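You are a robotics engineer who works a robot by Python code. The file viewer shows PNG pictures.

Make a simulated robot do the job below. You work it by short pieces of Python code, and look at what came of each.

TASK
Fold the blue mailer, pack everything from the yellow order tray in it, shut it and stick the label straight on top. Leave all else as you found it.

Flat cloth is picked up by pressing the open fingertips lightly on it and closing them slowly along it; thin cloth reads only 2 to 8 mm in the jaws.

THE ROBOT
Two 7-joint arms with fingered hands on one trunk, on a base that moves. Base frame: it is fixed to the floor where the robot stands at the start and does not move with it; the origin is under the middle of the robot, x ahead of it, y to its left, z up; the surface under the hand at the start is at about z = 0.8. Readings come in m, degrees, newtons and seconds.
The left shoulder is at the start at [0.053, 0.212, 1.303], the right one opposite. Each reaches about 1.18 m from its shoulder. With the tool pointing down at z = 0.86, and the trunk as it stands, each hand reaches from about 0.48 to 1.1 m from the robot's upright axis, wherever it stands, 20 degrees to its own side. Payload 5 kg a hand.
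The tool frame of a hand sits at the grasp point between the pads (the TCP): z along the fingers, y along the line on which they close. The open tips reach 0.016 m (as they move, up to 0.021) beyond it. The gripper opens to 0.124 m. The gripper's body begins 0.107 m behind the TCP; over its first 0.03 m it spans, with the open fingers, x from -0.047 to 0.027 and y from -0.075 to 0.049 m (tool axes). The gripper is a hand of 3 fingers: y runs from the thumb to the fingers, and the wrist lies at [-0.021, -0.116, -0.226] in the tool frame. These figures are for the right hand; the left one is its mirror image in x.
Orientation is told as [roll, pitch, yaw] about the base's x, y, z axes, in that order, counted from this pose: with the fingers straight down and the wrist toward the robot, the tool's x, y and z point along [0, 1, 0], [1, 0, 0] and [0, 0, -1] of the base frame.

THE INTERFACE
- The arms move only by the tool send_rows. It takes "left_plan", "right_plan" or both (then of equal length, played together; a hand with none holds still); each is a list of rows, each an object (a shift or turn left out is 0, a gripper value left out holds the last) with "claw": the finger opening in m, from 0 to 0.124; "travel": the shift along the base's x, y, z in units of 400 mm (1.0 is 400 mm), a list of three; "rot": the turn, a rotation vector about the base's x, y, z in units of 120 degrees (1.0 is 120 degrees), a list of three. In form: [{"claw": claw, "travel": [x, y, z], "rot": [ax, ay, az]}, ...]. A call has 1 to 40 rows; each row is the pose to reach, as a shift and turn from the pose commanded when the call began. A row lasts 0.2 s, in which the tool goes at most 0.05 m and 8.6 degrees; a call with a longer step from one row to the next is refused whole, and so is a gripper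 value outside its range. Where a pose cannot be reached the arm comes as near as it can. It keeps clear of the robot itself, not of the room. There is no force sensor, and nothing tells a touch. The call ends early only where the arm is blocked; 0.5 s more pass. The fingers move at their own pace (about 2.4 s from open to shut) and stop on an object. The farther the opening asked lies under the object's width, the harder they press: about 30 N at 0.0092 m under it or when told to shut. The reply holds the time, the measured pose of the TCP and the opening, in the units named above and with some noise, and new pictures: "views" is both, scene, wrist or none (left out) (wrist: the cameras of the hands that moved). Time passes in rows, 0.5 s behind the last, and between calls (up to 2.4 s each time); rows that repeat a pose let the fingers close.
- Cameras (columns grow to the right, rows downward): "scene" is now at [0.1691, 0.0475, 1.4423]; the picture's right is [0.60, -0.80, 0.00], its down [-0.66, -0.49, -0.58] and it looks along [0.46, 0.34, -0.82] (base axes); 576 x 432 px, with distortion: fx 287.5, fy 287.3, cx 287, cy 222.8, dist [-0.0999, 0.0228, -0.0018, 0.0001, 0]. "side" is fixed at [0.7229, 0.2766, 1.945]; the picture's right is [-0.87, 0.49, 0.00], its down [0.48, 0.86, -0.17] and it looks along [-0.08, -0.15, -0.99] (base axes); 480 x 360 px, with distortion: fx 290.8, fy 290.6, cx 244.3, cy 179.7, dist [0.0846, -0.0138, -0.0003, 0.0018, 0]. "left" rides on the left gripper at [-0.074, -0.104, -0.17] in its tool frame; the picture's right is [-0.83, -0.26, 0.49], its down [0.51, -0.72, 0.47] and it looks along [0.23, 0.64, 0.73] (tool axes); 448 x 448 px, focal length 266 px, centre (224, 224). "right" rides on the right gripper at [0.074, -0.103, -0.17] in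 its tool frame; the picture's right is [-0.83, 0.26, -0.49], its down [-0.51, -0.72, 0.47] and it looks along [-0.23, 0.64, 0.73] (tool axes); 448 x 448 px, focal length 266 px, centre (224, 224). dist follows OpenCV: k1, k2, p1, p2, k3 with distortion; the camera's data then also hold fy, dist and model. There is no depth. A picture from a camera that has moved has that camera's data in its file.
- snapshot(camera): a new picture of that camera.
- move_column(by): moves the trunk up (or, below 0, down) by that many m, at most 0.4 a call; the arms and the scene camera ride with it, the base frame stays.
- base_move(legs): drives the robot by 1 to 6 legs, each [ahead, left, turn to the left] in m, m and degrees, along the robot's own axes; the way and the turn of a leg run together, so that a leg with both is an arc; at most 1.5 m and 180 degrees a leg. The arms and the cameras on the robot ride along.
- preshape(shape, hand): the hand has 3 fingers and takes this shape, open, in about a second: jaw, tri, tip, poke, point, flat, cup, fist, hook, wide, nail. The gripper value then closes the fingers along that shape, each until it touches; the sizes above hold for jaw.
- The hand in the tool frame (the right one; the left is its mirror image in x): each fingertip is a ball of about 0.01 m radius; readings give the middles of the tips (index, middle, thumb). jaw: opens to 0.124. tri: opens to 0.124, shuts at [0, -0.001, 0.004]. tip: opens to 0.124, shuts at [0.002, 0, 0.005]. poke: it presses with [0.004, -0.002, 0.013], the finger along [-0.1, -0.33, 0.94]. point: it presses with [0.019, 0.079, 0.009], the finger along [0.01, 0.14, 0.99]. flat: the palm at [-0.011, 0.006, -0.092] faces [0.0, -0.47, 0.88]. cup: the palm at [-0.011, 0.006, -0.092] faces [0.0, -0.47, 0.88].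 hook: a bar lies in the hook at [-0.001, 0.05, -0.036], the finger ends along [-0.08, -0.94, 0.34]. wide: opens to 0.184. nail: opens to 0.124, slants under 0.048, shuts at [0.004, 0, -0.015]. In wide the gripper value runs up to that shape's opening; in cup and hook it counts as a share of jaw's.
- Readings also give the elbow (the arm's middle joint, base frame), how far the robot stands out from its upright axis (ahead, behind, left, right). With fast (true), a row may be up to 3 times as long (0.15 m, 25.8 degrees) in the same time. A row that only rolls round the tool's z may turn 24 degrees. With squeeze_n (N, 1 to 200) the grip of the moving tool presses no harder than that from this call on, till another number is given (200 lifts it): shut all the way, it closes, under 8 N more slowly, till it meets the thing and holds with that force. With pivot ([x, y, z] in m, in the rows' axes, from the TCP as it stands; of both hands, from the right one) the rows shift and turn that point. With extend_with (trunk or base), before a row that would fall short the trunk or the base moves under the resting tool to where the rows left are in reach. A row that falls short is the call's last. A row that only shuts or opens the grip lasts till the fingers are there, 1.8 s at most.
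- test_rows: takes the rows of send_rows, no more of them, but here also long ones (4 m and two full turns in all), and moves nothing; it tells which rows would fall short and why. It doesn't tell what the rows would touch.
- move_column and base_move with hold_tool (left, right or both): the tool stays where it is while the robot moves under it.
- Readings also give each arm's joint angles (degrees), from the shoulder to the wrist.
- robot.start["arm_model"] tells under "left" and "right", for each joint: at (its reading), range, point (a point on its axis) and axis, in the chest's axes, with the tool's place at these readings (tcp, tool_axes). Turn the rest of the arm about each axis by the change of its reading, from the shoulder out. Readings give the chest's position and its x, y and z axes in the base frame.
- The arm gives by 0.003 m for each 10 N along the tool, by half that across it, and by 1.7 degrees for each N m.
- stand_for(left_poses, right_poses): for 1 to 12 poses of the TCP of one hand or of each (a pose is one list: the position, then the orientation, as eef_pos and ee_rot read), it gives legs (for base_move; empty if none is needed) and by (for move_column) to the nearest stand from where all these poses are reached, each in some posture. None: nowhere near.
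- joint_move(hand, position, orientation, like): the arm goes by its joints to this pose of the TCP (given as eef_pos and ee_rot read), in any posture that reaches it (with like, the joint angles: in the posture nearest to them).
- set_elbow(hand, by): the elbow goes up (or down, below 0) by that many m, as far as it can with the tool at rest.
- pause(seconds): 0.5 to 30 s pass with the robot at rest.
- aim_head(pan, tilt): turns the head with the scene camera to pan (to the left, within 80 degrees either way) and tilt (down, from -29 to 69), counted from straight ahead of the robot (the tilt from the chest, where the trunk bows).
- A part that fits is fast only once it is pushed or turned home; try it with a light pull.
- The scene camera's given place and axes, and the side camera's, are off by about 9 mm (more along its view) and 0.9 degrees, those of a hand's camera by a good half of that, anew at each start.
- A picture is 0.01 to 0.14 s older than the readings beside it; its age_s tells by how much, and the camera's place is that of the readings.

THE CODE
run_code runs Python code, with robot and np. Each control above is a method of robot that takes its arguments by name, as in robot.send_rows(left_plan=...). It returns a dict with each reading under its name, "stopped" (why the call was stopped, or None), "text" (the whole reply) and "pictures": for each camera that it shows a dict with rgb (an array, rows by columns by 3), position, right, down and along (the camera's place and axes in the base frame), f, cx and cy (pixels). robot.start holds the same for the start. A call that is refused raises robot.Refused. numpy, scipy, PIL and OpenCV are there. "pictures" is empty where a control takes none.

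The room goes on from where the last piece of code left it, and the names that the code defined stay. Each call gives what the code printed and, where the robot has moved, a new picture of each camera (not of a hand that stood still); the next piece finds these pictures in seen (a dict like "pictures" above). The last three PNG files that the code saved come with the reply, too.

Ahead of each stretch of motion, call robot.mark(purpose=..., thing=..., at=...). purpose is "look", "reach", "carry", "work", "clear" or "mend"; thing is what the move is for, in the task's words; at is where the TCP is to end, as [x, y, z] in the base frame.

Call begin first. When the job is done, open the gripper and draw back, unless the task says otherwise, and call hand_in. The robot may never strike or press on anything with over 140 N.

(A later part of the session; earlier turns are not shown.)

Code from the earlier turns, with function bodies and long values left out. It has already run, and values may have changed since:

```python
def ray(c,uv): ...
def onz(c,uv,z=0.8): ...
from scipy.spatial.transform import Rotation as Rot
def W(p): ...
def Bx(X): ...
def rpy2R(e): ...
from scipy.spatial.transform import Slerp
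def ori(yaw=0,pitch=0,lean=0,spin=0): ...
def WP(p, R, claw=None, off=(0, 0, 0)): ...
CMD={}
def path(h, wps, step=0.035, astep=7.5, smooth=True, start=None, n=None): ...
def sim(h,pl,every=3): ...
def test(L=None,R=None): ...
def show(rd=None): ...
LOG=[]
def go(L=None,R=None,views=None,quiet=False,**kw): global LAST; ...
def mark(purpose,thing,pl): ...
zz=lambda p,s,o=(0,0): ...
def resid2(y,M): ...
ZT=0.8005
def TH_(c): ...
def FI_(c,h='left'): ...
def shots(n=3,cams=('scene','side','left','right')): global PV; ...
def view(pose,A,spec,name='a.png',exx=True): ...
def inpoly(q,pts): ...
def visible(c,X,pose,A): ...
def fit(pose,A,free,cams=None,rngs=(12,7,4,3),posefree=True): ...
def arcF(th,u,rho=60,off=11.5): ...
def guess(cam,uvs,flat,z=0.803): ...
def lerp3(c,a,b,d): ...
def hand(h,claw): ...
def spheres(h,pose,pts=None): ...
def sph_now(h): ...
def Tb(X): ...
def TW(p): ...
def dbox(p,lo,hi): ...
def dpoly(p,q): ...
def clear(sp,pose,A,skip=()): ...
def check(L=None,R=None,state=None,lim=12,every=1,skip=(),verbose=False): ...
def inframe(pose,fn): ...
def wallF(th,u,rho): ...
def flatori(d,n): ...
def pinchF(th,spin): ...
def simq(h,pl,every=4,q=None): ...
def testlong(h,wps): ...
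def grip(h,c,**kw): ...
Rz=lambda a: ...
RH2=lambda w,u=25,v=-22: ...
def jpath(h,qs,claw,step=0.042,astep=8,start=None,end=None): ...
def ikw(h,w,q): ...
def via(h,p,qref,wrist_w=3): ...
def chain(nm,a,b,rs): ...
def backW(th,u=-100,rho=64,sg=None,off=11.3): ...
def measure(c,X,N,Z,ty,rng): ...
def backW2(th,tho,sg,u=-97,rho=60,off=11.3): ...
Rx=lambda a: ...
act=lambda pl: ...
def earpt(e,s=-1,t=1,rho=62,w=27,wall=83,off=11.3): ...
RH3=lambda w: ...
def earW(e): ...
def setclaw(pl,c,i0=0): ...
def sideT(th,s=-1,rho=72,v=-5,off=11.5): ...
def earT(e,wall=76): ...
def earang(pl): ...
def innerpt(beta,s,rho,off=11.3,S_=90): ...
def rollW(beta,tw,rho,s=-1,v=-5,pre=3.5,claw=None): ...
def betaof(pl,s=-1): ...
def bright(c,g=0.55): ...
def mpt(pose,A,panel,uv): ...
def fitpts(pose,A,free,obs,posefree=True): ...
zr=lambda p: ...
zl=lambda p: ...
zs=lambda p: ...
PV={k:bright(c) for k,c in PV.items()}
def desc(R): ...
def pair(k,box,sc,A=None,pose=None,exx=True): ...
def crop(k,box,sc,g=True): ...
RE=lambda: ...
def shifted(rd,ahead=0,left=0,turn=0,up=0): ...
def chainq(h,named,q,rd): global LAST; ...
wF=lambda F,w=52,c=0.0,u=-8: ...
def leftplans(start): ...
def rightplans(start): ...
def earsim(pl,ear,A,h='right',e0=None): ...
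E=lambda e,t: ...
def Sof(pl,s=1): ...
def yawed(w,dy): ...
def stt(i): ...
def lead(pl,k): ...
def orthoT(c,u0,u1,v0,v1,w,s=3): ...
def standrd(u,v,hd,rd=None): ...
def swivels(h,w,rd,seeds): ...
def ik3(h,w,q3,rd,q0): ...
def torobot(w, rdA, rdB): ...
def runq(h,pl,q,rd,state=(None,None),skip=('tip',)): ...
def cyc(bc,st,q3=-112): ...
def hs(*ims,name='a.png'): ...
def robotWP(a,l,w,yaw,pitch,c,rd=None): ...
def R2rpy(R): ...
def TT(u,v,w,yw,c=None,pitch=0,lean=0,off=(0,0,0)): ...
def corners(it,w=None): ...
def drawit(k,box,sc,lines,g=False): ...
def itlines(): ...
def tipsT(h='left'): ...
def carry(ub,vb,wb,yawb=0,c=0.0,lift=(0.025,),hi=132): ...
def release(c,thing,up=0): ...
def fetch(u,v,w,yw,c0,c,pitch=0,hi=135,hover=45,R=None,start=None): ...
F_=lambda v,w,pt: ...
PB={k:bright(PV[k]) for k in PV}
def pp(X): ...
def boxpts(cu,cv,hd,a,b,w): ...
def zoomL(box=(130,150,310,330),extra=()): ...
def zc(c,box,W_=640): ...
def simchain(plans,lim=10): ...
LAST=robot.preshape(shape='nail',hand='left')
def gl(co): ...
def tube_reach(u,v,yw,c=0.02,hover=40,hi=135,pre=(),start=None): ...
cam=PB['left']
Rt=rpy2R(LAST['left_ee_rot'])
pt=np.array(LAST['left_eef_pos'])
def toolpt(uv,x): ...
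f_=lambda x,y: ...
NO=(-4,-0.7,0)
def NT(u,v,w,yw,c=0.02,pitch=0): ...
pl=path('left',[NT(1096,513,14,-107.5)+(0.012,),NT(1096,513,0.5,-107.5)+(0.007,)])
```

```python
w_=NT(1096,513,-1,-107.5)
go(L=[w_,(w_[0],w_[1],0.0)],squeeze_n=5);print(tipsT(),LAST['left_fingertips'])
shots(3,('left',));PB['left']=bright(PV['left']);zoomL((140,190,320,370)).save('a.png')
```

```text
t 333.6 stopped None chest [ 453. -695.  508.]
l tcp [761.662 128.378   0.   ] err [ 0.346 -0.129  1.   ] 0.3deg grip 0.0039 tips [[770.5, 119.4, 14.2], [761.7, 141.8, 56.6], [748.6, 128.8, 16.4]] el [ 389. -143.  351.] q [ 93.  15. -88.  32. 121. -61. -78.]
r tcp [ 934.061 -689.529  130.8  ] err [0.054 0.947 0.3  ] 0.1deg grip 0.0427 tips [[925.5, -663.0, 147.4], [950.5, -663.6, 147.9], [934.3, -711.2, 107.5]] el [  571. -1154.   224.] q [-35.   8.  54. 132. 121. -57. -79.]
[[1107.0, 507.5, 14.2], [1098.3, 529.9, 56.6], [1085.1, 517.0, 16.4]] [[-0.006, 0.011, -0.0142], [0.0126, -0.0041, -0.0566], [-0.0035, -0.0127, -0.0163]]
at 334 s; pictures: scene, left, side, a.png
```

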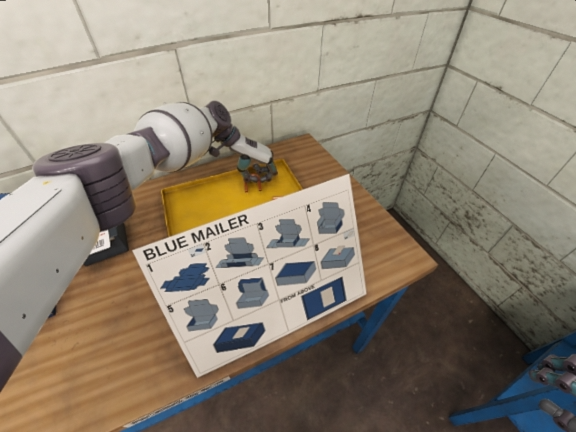

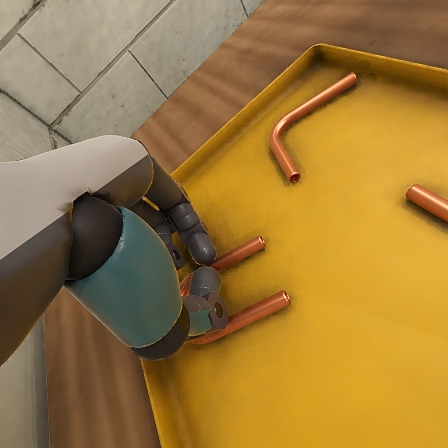

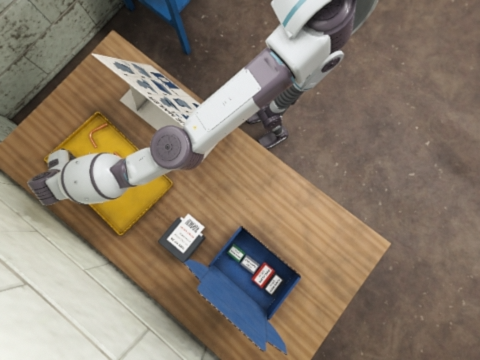

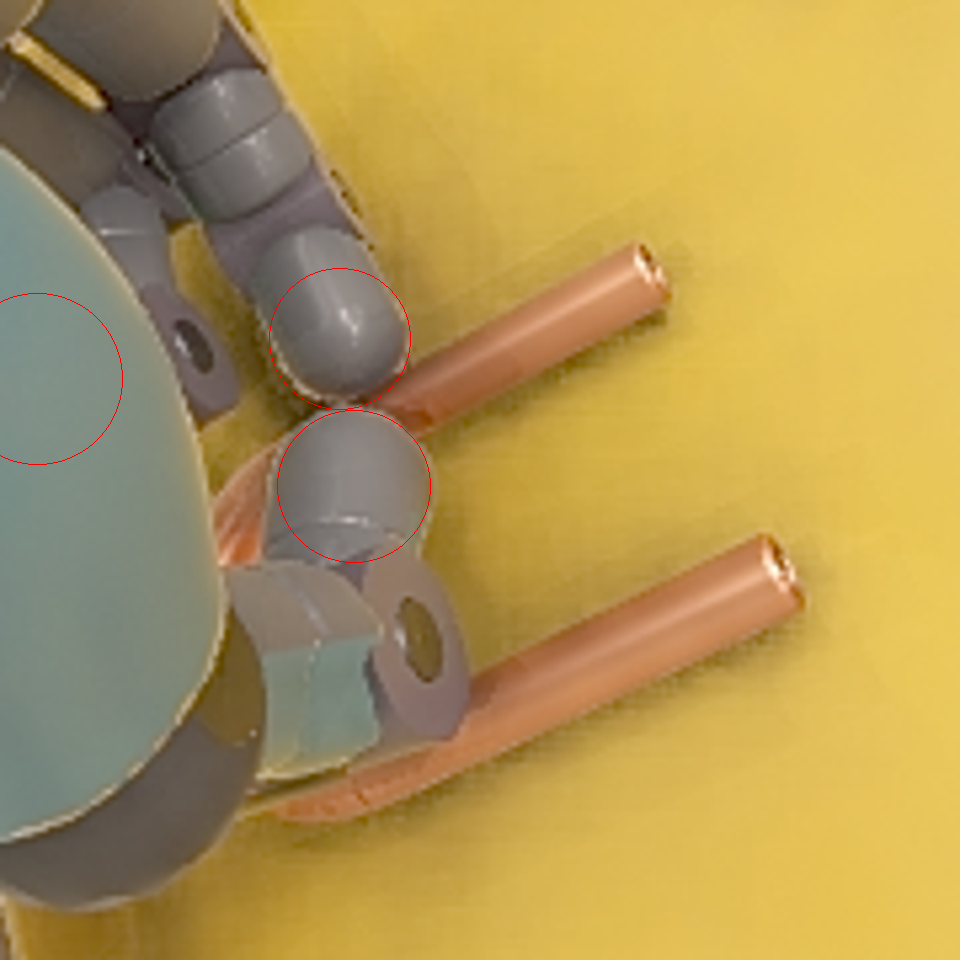

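```python
robot.mark(purpose='carry',thing='U-shaped copper tube',at=[float(v) for v in W((45,0,18))])
pl=path('left',[NT(1096,513,35,-107.5,c=0.0)+(0.0075,)])
go(L=pl);print(tipsT(),LAST['left_fingertips'])
shots(3,('left',));PB['left']=bright(PV['left']);zoomL((140,190,320,370)).save('a.png')
```

```text
t 335.0 stopped None chest [ 453. -694.  506.]
l tcp [759.914 129.935  34.9  ] err [-1.403  1.428 -0.1  ] 0.2deg grip 0.0019 tips [[766.0, 121.1, 48.8], [759.7, 143.0, 104.5], [745.6, 131.0, 50.9]] el [ 369. -131.  377.] q [ 96.  18. -91.  38. 122. -60. -74.]
r tcp [ 934.135 -689.343  130.8  ] err [0.128 1.133 0.3  ] 0.1deg grip 0.0427 tips [[925.5, -662.9, 147.5], [950.5, -663.4, 148.0], [934.4, -711.0, 107.5]] el [  570. -1158.   226.] q [-35.   8.  54. 132. 121. -57. -79.]
[[1102.5, 509.2, 48.8], [1096.3, 531.1, 104.5], [1082.1, 519.1, 50.9]] [[-0.0067, 0.0084, -0.0139], [0.0122, -0.0041, -0.0696], [-0.0033, -0.014, -0.016]]
at 335 s; pictures: scene, left, side, a.png
```

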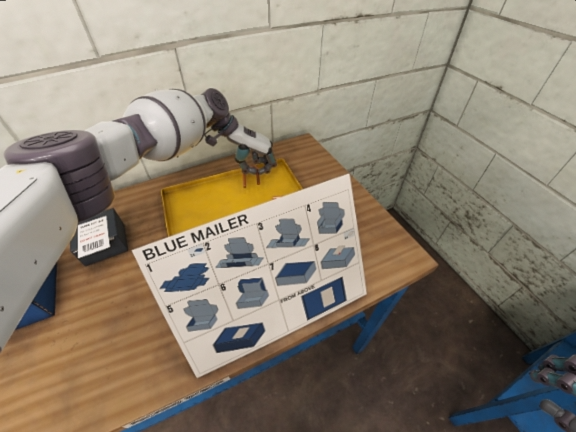

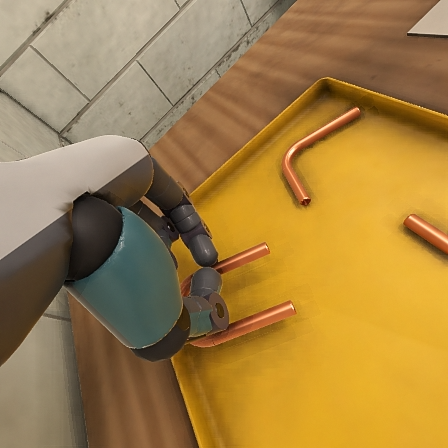

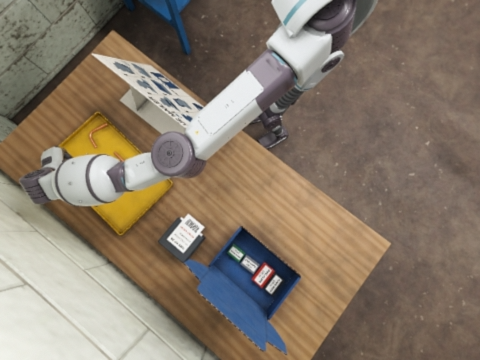

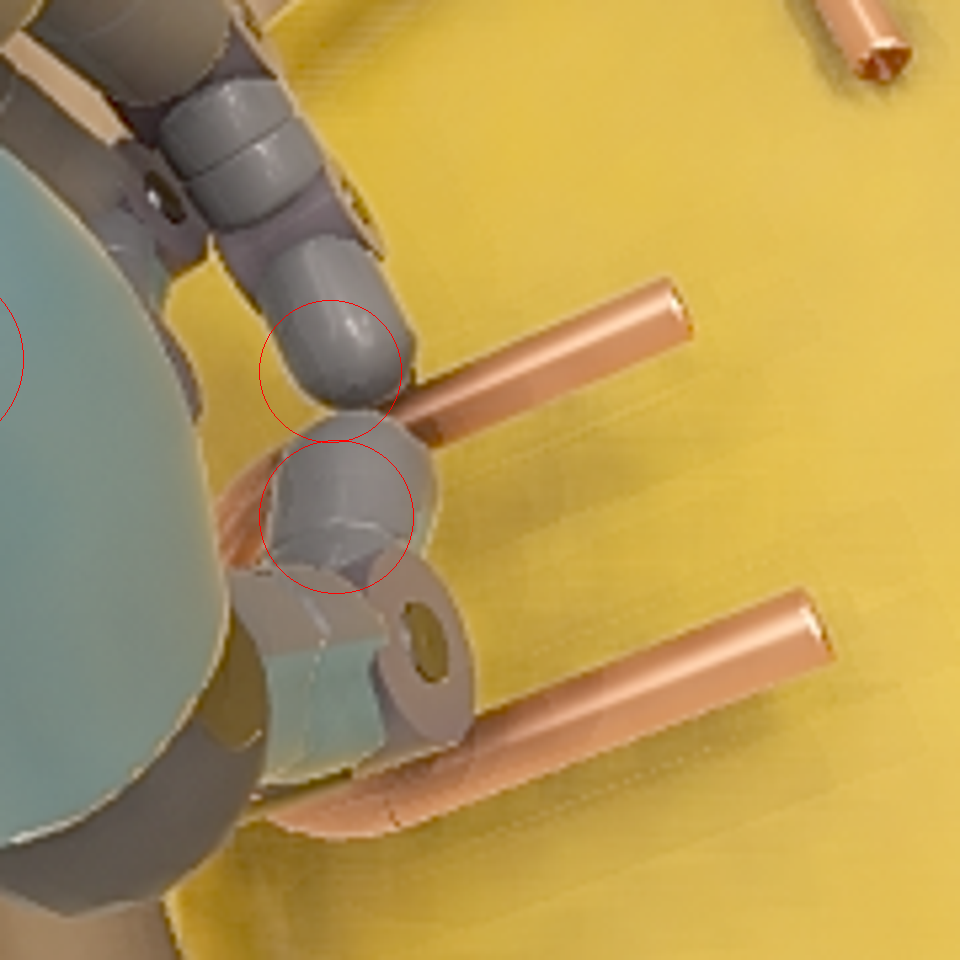

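```python
o=PB['left'];shots(3,('left',));PB['left']=bright(PV['left'])
hs(zc(o,(170,220,320,370),600),zc(PB['left'],(170,220,320,370),600),name='a.png')
def tcarry(ub,vb,wb,yawb,hi=135,step=0.035):
    p=Tb(CMD['left'][0]);R=CMD['left'][1];Rb=ori(yaw=yawb)
    S_=Slerp([0,1],Rot.from_matrix([R,Rb]));e=Tb(W((ub,vb,0)))
    f=lambda u:S_(float(np.clip((p[0]-20-u)/(p[0]-20-(e[0]+60)),0,1))).as_matrix()
    um=min(p[0]-110,(p[0]+660)/2)
    wps=[(TW((p[0]-22,p[1]-3,p[2]+24)),R,0.,0.018),(TW((um,(p[1]*2+400)/3,hi-22)),f(um),0.),(TW((640,395,hi)),f(640),0.)]
    wps+=[WP((min(ub+80,140),vb,hi-4),Rb,0.),WP((ub+5,vb,98),Rb,0.)+(0.03,),WP((ub,vb,wb+20),Rb,0.)+(0.025,),WP((ub,vb,wb),Rb,0.)+(0.01,)]
    return path('left',wps,step=step)
pl=tcarry(45,2,19,-90);print(len(pl));simchain([('U',pl)]);test(L=pl)
```

```text
28
U 28 err 0.0002 q [  92   90 -104   82  140  -55  -99] el [190.  47. 479.] {'lid': (24, 'wrist'), 'tuck': (25, 'wrist'), 'eFR': (18, 'ixpip'), 'eBR': (18, 'mdpip'), 'SR': (21, 'mdpip'), 'iR': (15, 'mdpip')}
every row is in reach
left fingertips at the last pose, as now bent (base frame): [[0.782, 0.362, 0.834], [0.795, 0.382, 0.889], [0.777, 0.385, 0.835]]
at 335 s; pictures: scene, side, a.png
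```

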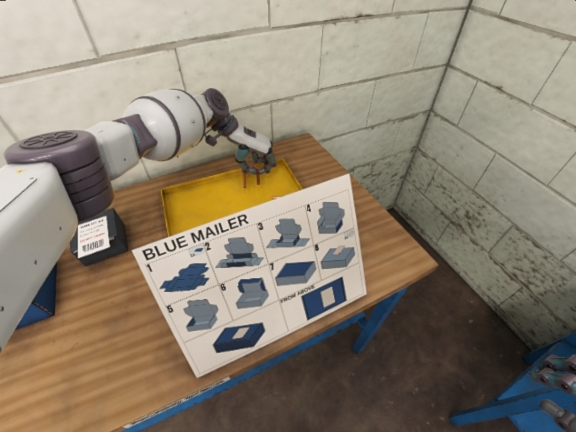

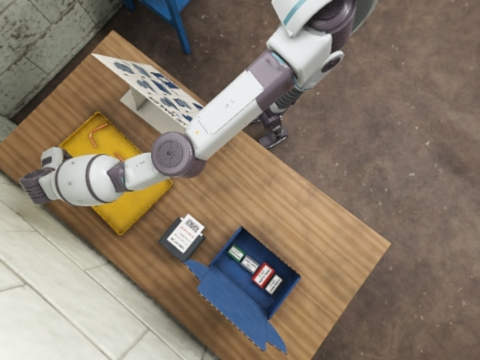

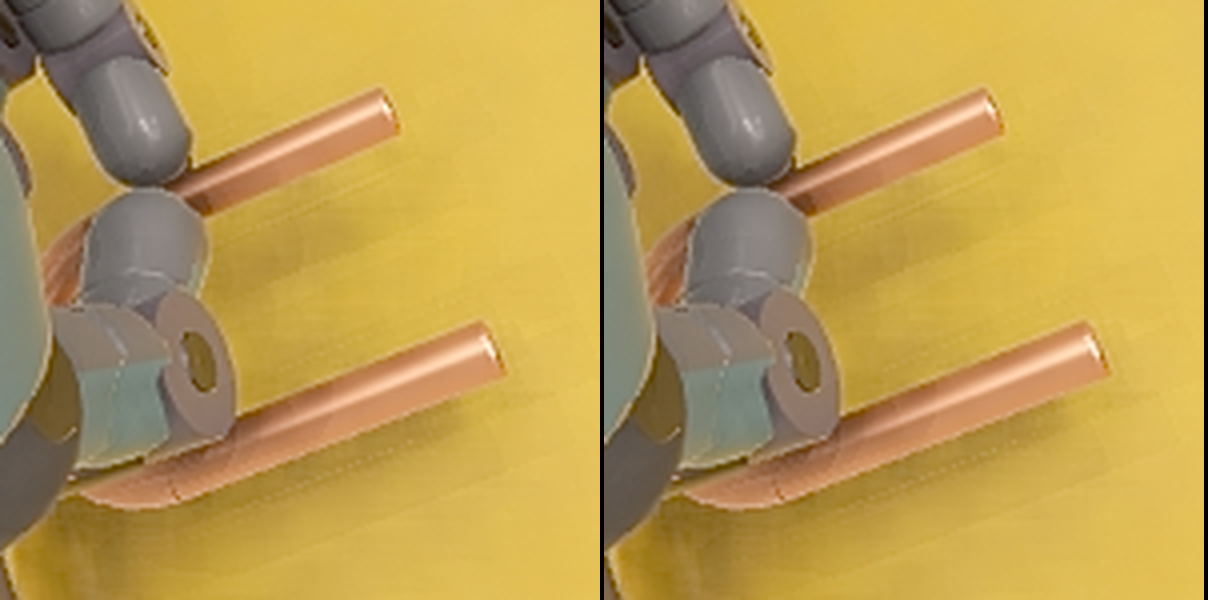

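```python
pl=tcarry(48,3,18.5,-90)
mark('carry','U-shaped copper tube',pl)
go(L=pl);print(LAST['left_fingertips'])
shots(4,('left','side'))
for k in('left','side'):PB[k]=bright(PV[k])
zoomL((80,140,380,440)).save('a.png')
```

```text
t 341.1 stopped None chest [ 454. -694.  505.]
l tcp [48.869  2.942 17.4  ] err [ 0.869 -0.058 -1.1  ] 0.3deg grip 0.0013 tips [[59.0, -3.0, 31.7], [45.0, 15.4, 87.0], [35.7, 0.3, 33.1]] el [-143. -343.  476.] q [ 86.  90. -97.  82. 139. -55. -98.]
r tcp [ 934.172 -689.25   130.8  ] err [0.165 1.226 0.3  ] 0.1deg grip 0.0427 tips [[925.6, -662.7, 147.4], [950.6, -663.3, 147.9], [934.4, -711.0, 107.5]] el [  572. -1154.   224.] q [-35.   8.  54. 132. 121. -56. -79.]
[[-0.006, 0.0101, -0.0143], [0.0122, -0.0041, -0.0696], [-0.0027, -0.0132, -0.0156]]
at 341 s; pictures: scene, left, side, a.png
```

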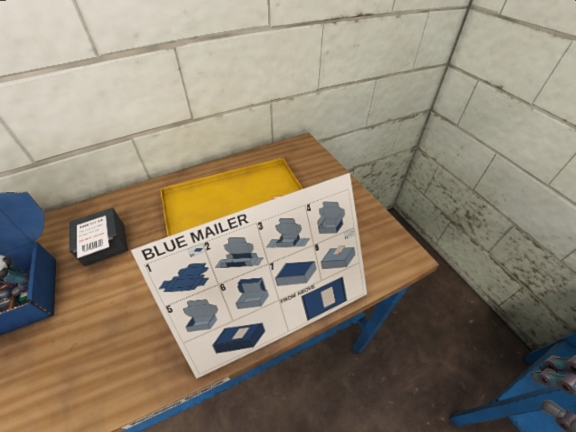

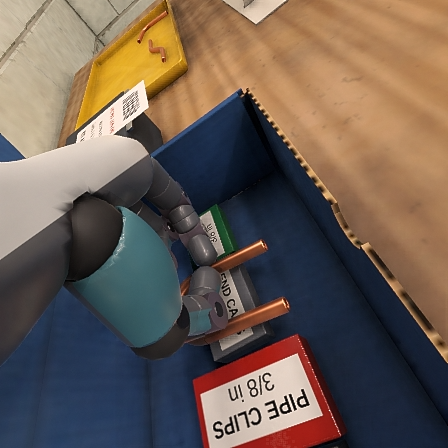

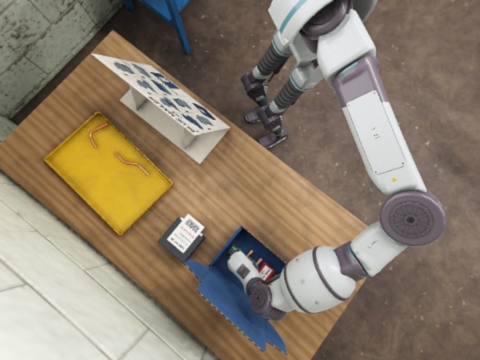

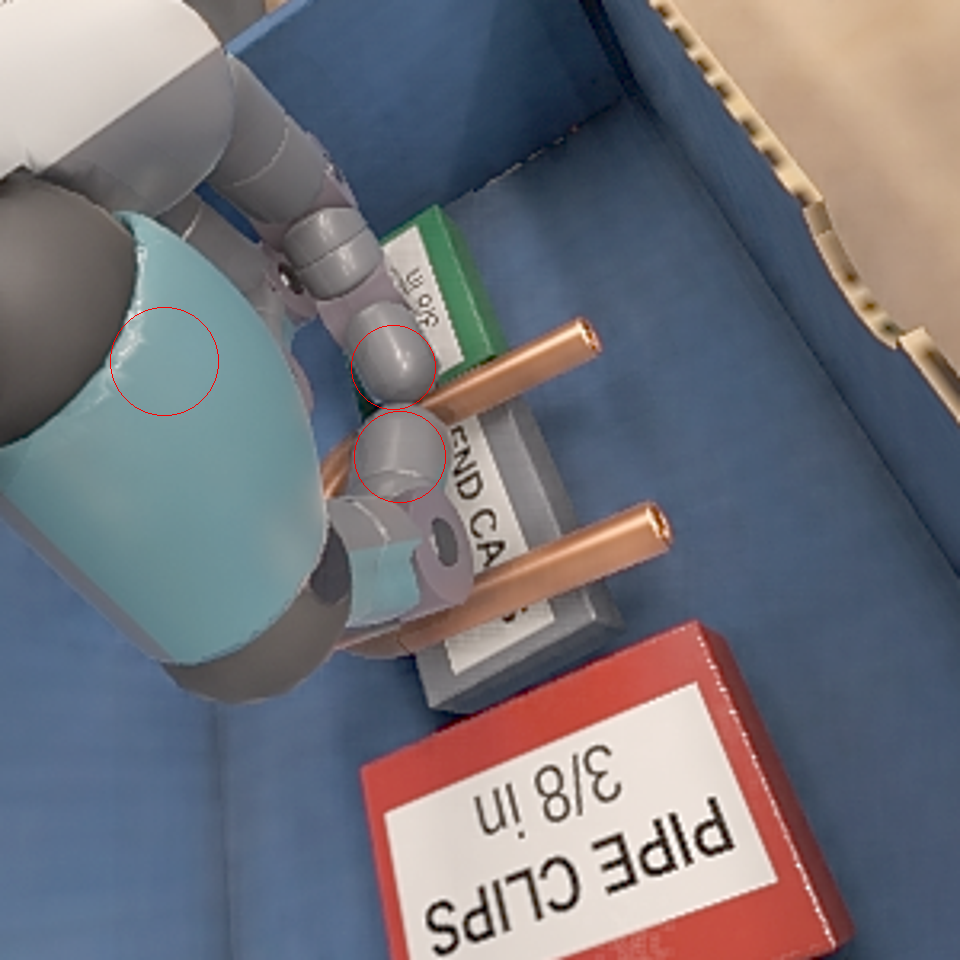

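```python
def leave(c=0.02,vb=-12):
    p,R,_=CMD['left'];b=Bx(p);st=(p,R,c)
    return st,[WP(b+(0,0,22),R,c)+(0.015,),WP((b[0]+4,(b[1]+vb)/2,max(b[2]+50,100)),R,c),WP((min(b[0]+85,150),vb,132),R,c)]
st,pre=leave()
pl=[st]+tube_reach(1145+4*0.89,403-4*0.45,-27,hover=30,pre=pre,start=st)
dn=path('left',[NT(1145,403,-1,-27)],start=pl[-1])
print(len(pl));simchain([('L',pl),('dn',dn)],lim=20);test(L=pl+dn)
print(Tb(pl[-1][0]),Tb(dn[-1][0]))
```

```text
22
L 22 err 0.0003 q [ 89  24 -87  84  36 -66  71] el [644. 254. 330.] {'card': (32, 'fore0.5'), 'disp': (43, 'mdtip'), 'lid': (23, 'wrist'), 'tuck': (24, 'wrist'), 'dL': (40, 'wrist'), 'eFR': (15, 'ixpip'), 'eBR': (15, 'mdpip'), 'SR': (18, 'mdpip'), 'iR': (12, 'mdpip')}
dn 1 err 0.0000 q [ 88  24 -88  83  34 -63  71] el [641. 249. 317.] {'card': (28, 'fore0.5')}
every row is in reach
left fingertips at the last pose, as now bent (base frame): [[1.09, -0.335, 0.814], [1.078, -0.315, 0.869], [1.067, -0.33, 0.815]]
[1148.56  401.2    30.  ] [1141.754  405.44    -1.   ]
at 341 s; pictures: scene, side
```

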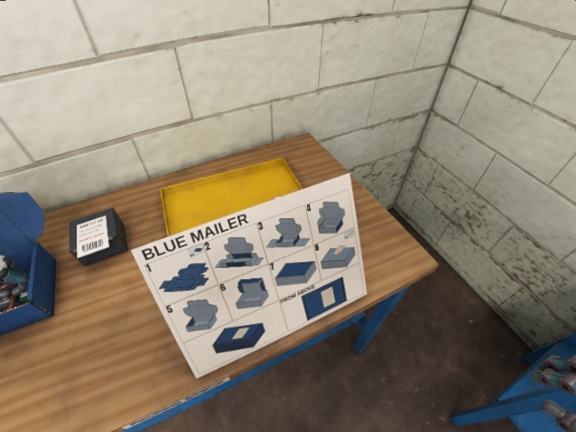

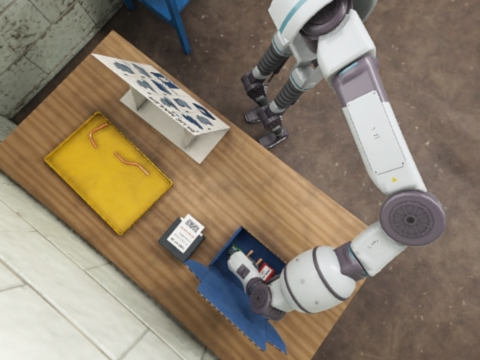

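```python
t_=Tb(dn[-1][0])
pl=[st]+tube_reach(t_[0],t_[1],-27,hover=32,pre=pre,start=st)
robot.mark(purpose='clear',thing='U-shaped copper tube',at=[float(v) for v in pl[5][0]])
go(L=pl[:6],quiet=True)
robot.mark(purpose='reach',thing='L-shaped copper tube',at=[float(v) for v in dn[-1][0]])
go(L=pl[6:]);print(tipsT(),Tb(np.array(LAST['left_elbow'])))
shots(4,('left','side'))
for k in('left','side'):PB[k]=bright(PV[k])
orthoT(PB['left'],1060,1220,300,460,9,5).save('a.png')
simchain([('dn',dn)],lim=30)
```

```text
t 347.7 stopped None chest [ 454. -694.  505.]
l tcp [805.741  16.018  30.1  ] err [-0.073 -1.569 -1.9  ] 0.0deg grip 0.0197 tips [[818.4, 31.5, 43.4], [792.2, 16.7, 87.4], [799.6, -4.0, 46.7]] el [ 300. -134.  329.] q [ 89.  25. -86.  85.  36. -66.  70.]
r tcp [ 933.653 -690.012  132.   ] err [-0.354  0.464  1.5  ] 0.2deg grip 0.0427 tips [[925.0, -663.6, 148.7], [950.0, -664.0, 149.2], [933.9, -711.6, 108.7]] el [  572. -1154.   224.] q [-35.   8.  54. 132. 121. -57. -79.]
[[1154.4, 419.2, 43.4], [1128.1, 404.6, 87.4], [1135.4, 383.8, 46.7]] [635.317 256.55  328.9  ]
dn 1 err 0.0000 q [ 87  24 -87  82  34 -64  70] el [641. 247. 313.] {'card': (26, 'fore0.5')}
at 348 s; pictures: scene, left, side, a.png
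```

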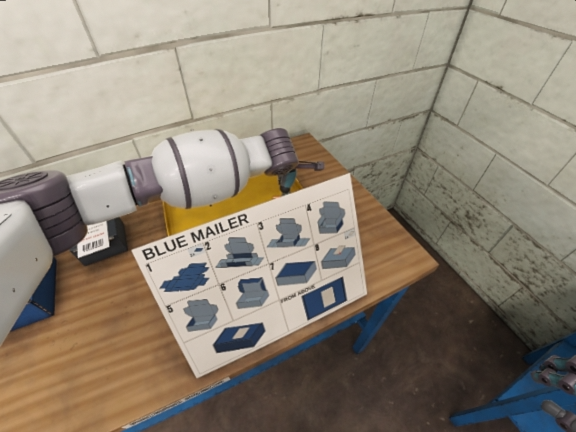

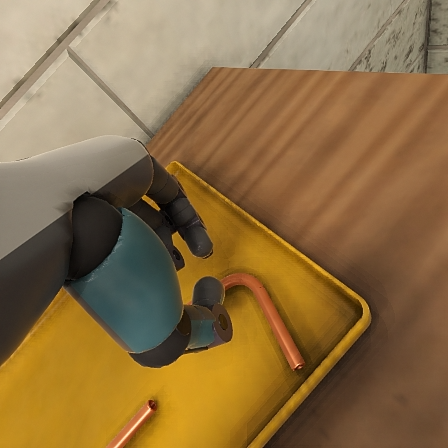

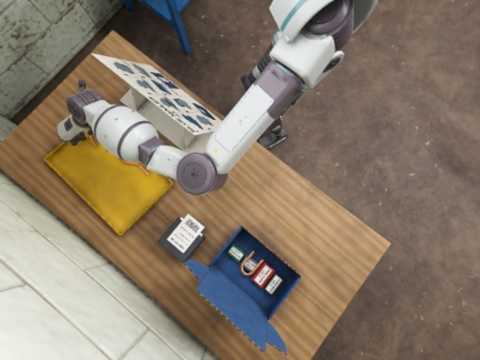

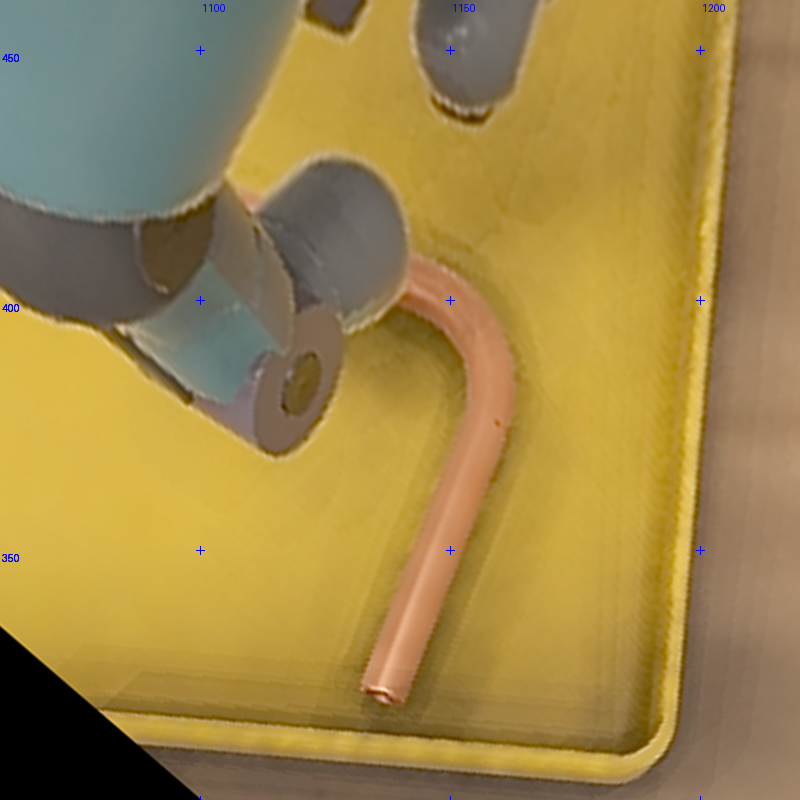

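```python
LAST=robot.set_elbow(hand='left',by=0.09);LOG.append(LAST);show()
dn=path('left',[NT(1145,403,14,-27)+(0.012,),NT(1145,403,-1,-27)+(0.007,)])
simchain([('dn',dn)],lim=30)
go(L=dn+[dn[-1],(dn[-1][0],dn[-1][1],0.0)],squeeze_n=5);print(tipsT(),LAST['left_fingertips'])
robot.mark(purpose='carry',thing='L-shaped copper tube',at=[float(v) for v in W((-66,14,26))])
go(L=path('left',[NT(1145,403,35,-27,c=0.0)+(0.0075,)]));print(LAST['left_fingertips'])
shots(3,('left',));PB['left']=bright(PV['left']);zoomL((140,190,380,430)).save('a.png')
```

```text
t 349.1 stopped None chest [ 454. -694.  507.]
l tcp [806.466  15.406  30.8  ] err [ 0.652 -2.181 -1.2  ] 0.1deg grip 0.0197 tips [[819.1, 30.8, 44.1], [792.9, 16.0, 88.1], [800.3, -4.7, 47.4]] el [ 327. -115.  417.] q [ 103.   23. -107.   85.   44.  -57.   82.]
r tcp [ 934.675 -690.419  131.3  ] err [0.668 0.057 0.8  ] 0.1deg grip 0.0427 tips [[926.2, -664.0, 148.0], [951.2, -664.5, 148.5], [934.8, -712.1, 108.0]] el [  571. -1155.   221.] q [-35.   8.  54. 132. 121. -57. -79.]
dn 4 err 0.0002 q [ 100   22 -108   82   42  -55   83] el [666. 272. 402.] {'card': (49, 'fore0.5')}
t 351.6 stopped None chest [ 454. -694.  506.]
l tcp [806.632  16.094  -0.4  ] err [ 0.818 -1.493  0.6  ] 0.1deg grip 0.0015 tips [[817.9, 21.1, 13.8], [793.2, 17.2, 61.6], [802.7, 1.9, 15.9]] el [ 330. -118.  401.] q [ 101.   22. -108.   83.   42.  -55.   83.]
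r tcp [ 934.694 -690.642  131.3  ] err [ 0.687 -0.166  0.8  ] 0.1deg grip 0.0427 tips [[926.2, -664.2, 148.0], [951.2, -664.7, 148.5], [934.8, -712.3, 108.0]] el [  571. -1155.   221.] q [-35.   8.  54. 132. 121. -57. -79.]
[[1153.9, 408.9, 13.8], [1129.2, 405.2, 61.6], [1138.5, 389.8, 15.9]] [[-0.0078, 0.0096, -0.0142], [0.0125, -0.0049, -0.062], [-0.0028, -0.0144, -0.0163]]
t 353.0 stopped None chest [ 454. -694.  507.]
l tcp [806.239  18.08   35.9  ] err [0.425 0.493 0.9  ] 0.1deg grip 0.0013 tips [[817.5, 23.1, 50.1], [793.3, 19.9, 103.5], [802.3, 4.0, 53.2]] el [ 325. -115.  424.] q [ 103.   24. -107.   85.   44.  -57.   82.]
r tcp [ 934.824 -690.586  131.2  ] err [ 0.817 -0.11   0.7  ] 0.1deg grip 0.0427 tips [[926.3, -664.1, 147.9], [951.3, -664.7, 148.4], [935.0, -712.2, 107.9]] el [  571. -1155.   221.] q [-35.   8.  54. 132. 121. -57. -79.]
[[-0.0078, 0.0096, -0.0142], [0.0124, -0.0041, -0.0676], [-0.0028, -0.0143, -0.0173]]
at 353 s; pictures: scene, left, side, a.png
```

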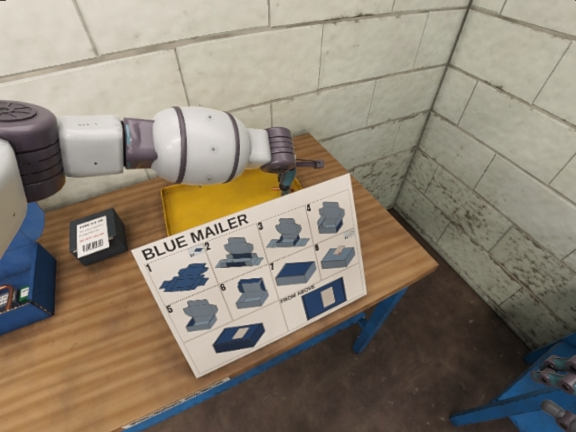

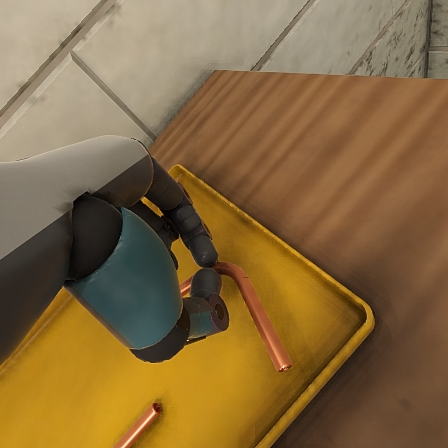

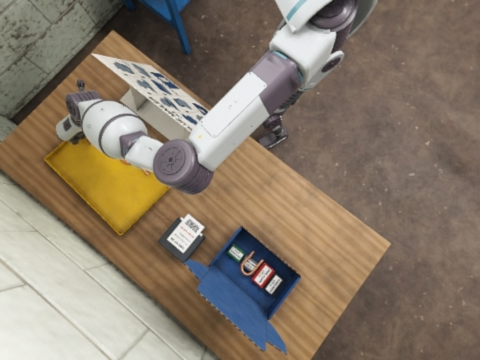

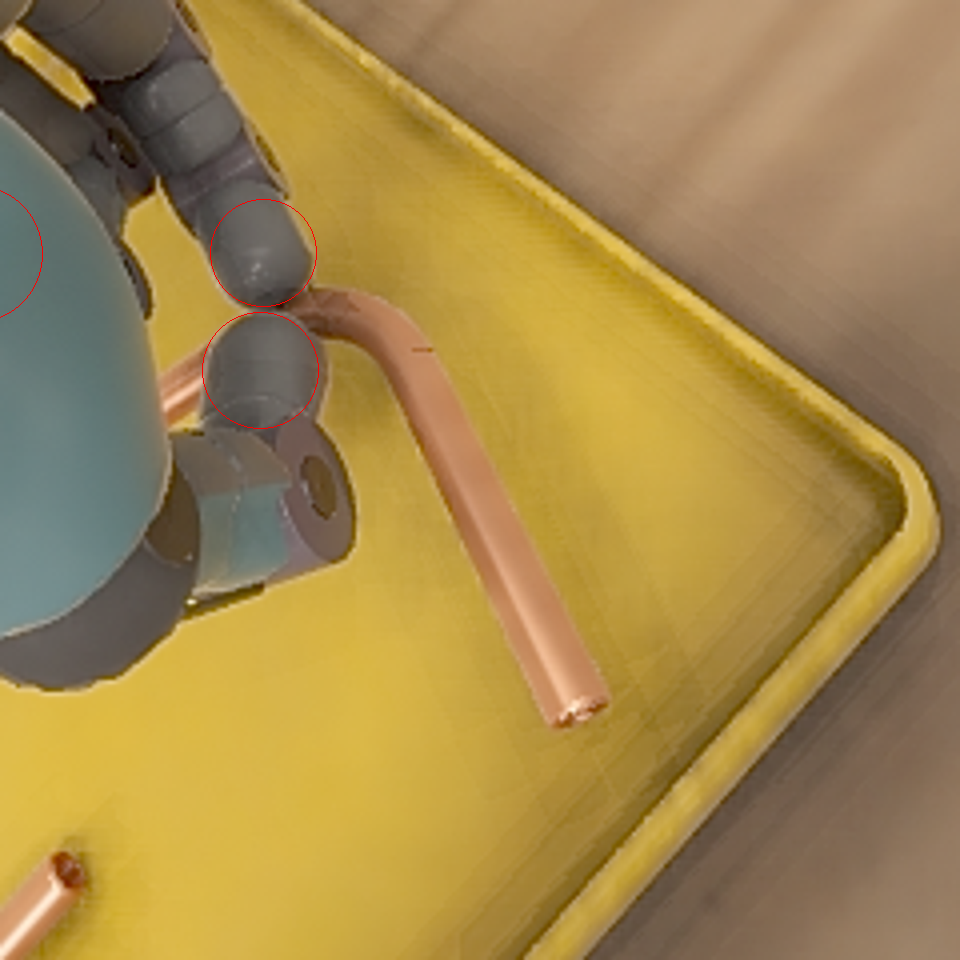

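```python
uv=np.array([[578,712],[425,352]])/4+np.array([140,190])-0.5
for w in(44,35,25): print(w,Tb(onz(PB['left'],uv,ZT+w/1000)).round(1).tolist())
pl=tcarry(-68,12,26,20);print(len(pl));simchain([('L',pl)]);test(L=pl)
```

```text
44 [[1134.5, 321.3, 44.0], [1158.3, 373.9, 44.0]]
35 [[1132.8, 323.9, 35.0], [1158.0, 379.5, 35.0]]
25 [[1130.9, 326.7, 25.0], [1157.7, 385.7, 25.0]]
31
L 31 err 0.0002 q [ 111  104 -121  103   39  -41   76] el [143. -62. 482.] {'B': (13, 'ixpip'), 'lid': (15, 'ixpip'), 'eBL': (14, 'mdpip'), 'SL': (18, 'mdpip'), 'iL': (12, 'mdpip'), 'dL': (29, 'mdpip'), 'dR': (24, 'ixpip')}
every row is in reach
left fingertips at the last pose, as now bent (base frame): [[0.764, 0.483, 0.841], [0.741, 0.488, 0.895], [0.744, 0.471, 0.843]]
at 353 s; pictures: scene, side
```

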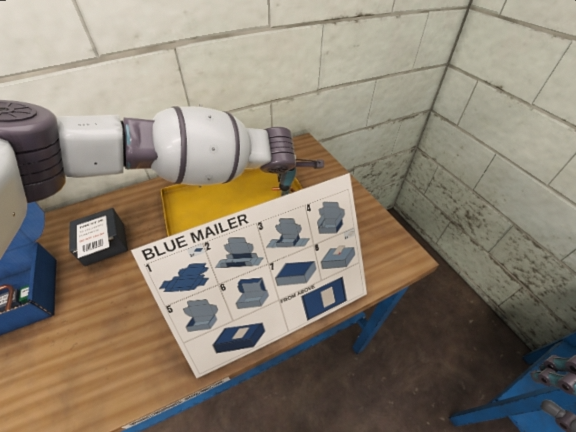

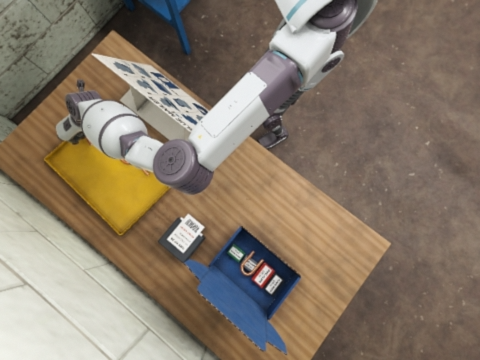

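```python
pl=tcarry(-68,10,26,20,step=0.04)
mark('carry','L-shaped copper tube',pl)
go(L=pl);print(LAST['left_fingertips'])
shots(4,('left','side'))
for k in('left','side'):PB[k]=bright(PV[k])
zoomL((120,140,420,440)).save('a.png')
orthoT(PB['side'],840,1080,320,460,9,4).save('b.png')
```

```text
t 359.2 stopped None chest [ 455. -692.  499.]
l tcp [-67.689  11.334  26.   ] err [0.311 1.334 0.   ] 0.1deg grip 0.0025 tips [[-65.5, 22.2, 41.4], [-77.7, 4.5, 95.1], [-60.1, -1.1, 43.3]] el [-191. -458.  481.] q [ 109.  104. -119.  104.   40.  -41.   76.]
r tcp [ 934.768 -690.456  131.3  ] err [0.761 0.02  0.8  ] 0.1deg grip 0.0427 tips [[926.2, -664.0, 147.9], [951.2, -664.5, 148.4], [935.0, -712.1, 108.0]] el [  575. -1152.   219.] q [-35.   8.  55. 133. 122. -57. -79.]
[[-0.0057, 0.0094, -0.0154], [0.0119, -0.0031, -0.0691], [-0.0028, -0.0143, -0.0173]]
at 359 s; pictures: scene, left, side, a.png, b.png
```

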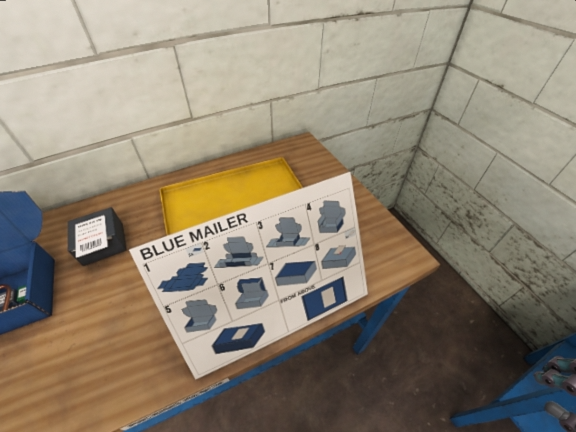

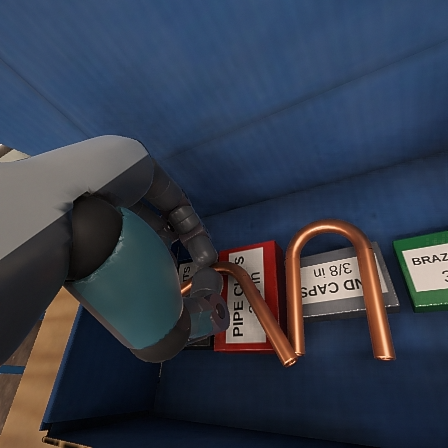

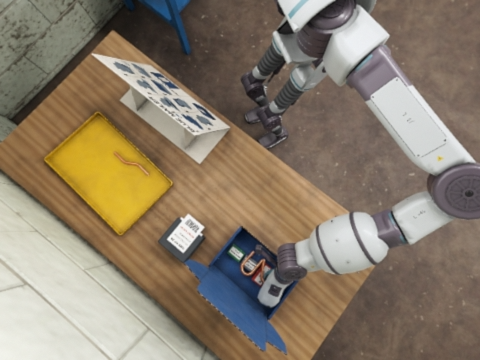

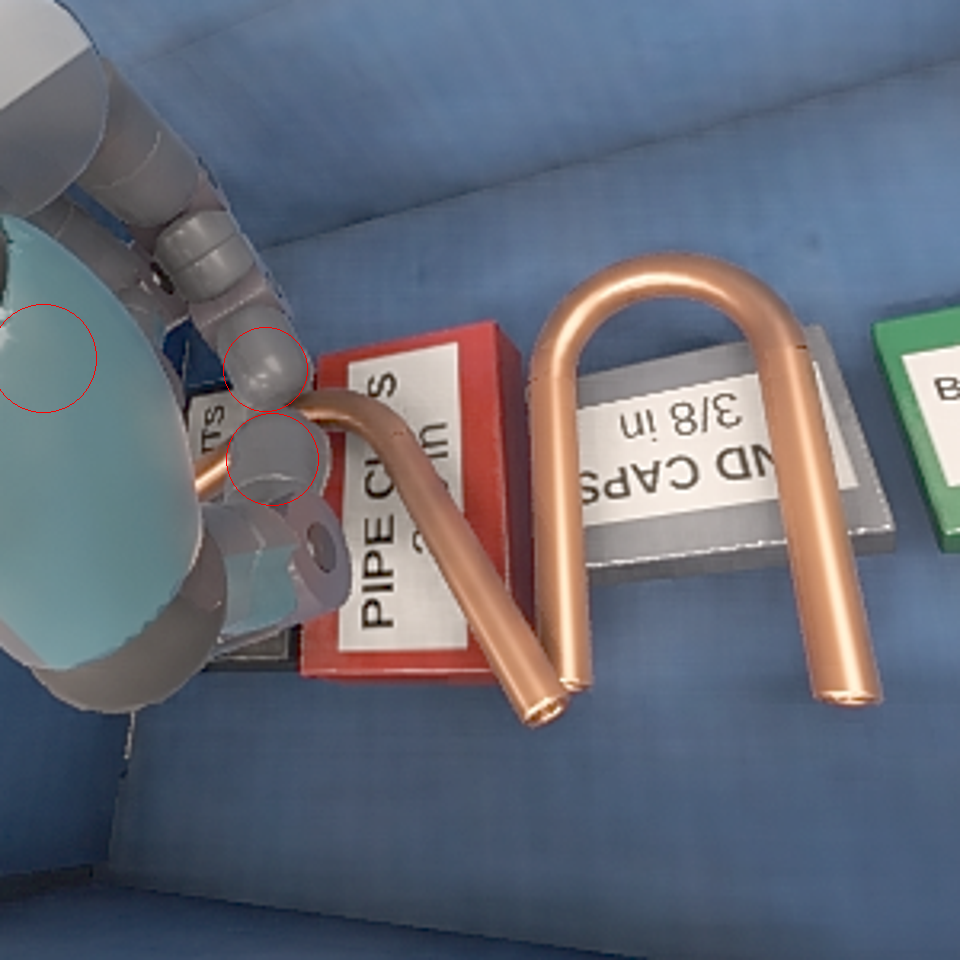

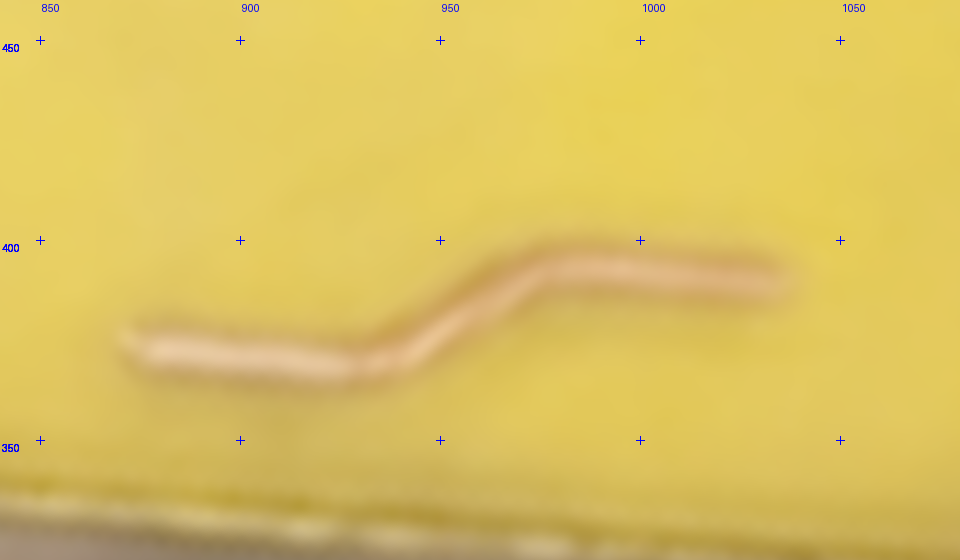

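```python
st,pre=leave(0.018,vb=-5)
gS=NT(958,383.5,-0.5,33,0.018,pitch=-3);t_=Tb(gS[0])
pl=[st]+tube_reach(t_[0],t_[1],33,c=0.018,hover=32,pre=pre,start=st)
dn=path('left',[gS],start=pl[-1],step=0.01)
print(len(pl));simchain([('S',pl),('dn',dn)],lim=20);test(L=pl+dn)
```

```text
20
S 20 err 0.0002 q [ 102   33 -105   99   50  -96  132] el [583. 280. 408.] {'card': (38, 'fore0.4'), 'disp': (44, 'ixtip'), 'F': (42, 'thmcp'), 'B': (15, 'ixpip'), 'lid': (17, 'ixpip'), 'eFL': (42, 'mdtip'), 'eBL': (14, 'mdpip'), 'SL': (18, 'mdpip'), 'iL': (12, 'mdpip'), 'dL': (31, 'mdpip'), 'eFR': (40, 'thtip'), 'eBR': (38, 'mdtip'), 'SR': (36, 'mdtip'), 'iR': (36, 'mdtip'), 'dR': (30, 'ixpip')}
dn 4 err 0.0001 q [ 100   33 -105   97   50  -92  131] el [580. 277. 392.] {'card': (35, 'fore0.4')}
every row is in reach
left fingertips at the last pose, as now bent (base frame): [[0.999, -0.158, 0.815], [0.979, -0.155, 0.869], [0.983, -0.175, 0.818]]
at 359 s; pictures: scene, side
```

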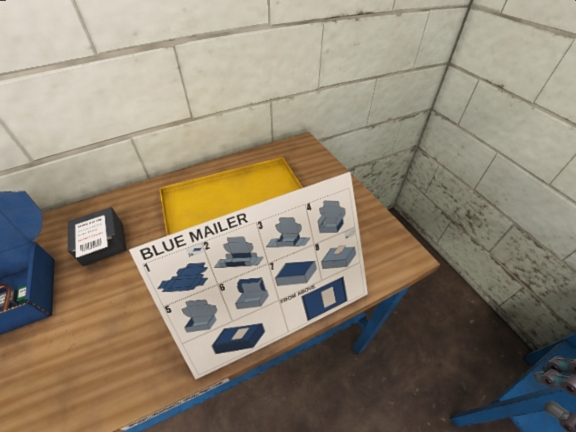

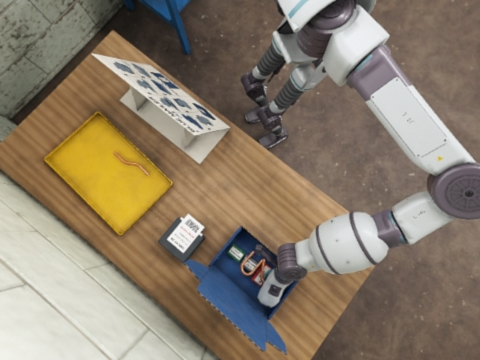

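```python
robot.mark(purpose='clear',thing='L-shaped copper tube',at=[float(v) for v in pl[4][0]])
go(L=pl[:5],quiet=True)
robot.mark(purpose='reach',thing='S-shaped copper tube',at=[float(v) for v in gS[0]])
go(L=pl[5:]);print(tipsT(),Tb(np.array(LAST['left_elbow'])))
shots(4,('left','side'))
for k in('left','side'):PB[k]=bright(PV[k])
orthoT(PB['left'],850,1060,300,440,9,4.5).save('a.png')
```

```text
t 365.4 stopped None chest [ 454. -693.  501.]
l tcp [619.454  -6.93   34.   ] err [0.997 0.052 2.   ] 0.3deg grip 0.018 tips [[613.3, 11.6, 47.9], [611.9, -16.6, 90.8], [633.2, -22.0, 49.7]] el [ 250. -112.  406.] q [ 102.   32. -105.   99.   49.  -96.  132.]
r tcp [ 933.153 -690.459  131.   ] err [-0.854  0.017  0.5  ] 0.1deg grip 0.0427 tips [[924.6, -664.0, 147.6], [949.6, -664.5, 148.1], [933.4, -712.1, 107.7]] el [  571. -1154.   221.] q [-35.   8.  55. 133. 122. -57. -79.]
[[949.3, 400.5, 47.9], [947.7, 372.3, 90.8], [968.9, 366.8, 49.7]] [584.948 278.967 406.4  ]
at 365 s; pictures: scene, left, side, a.png
```

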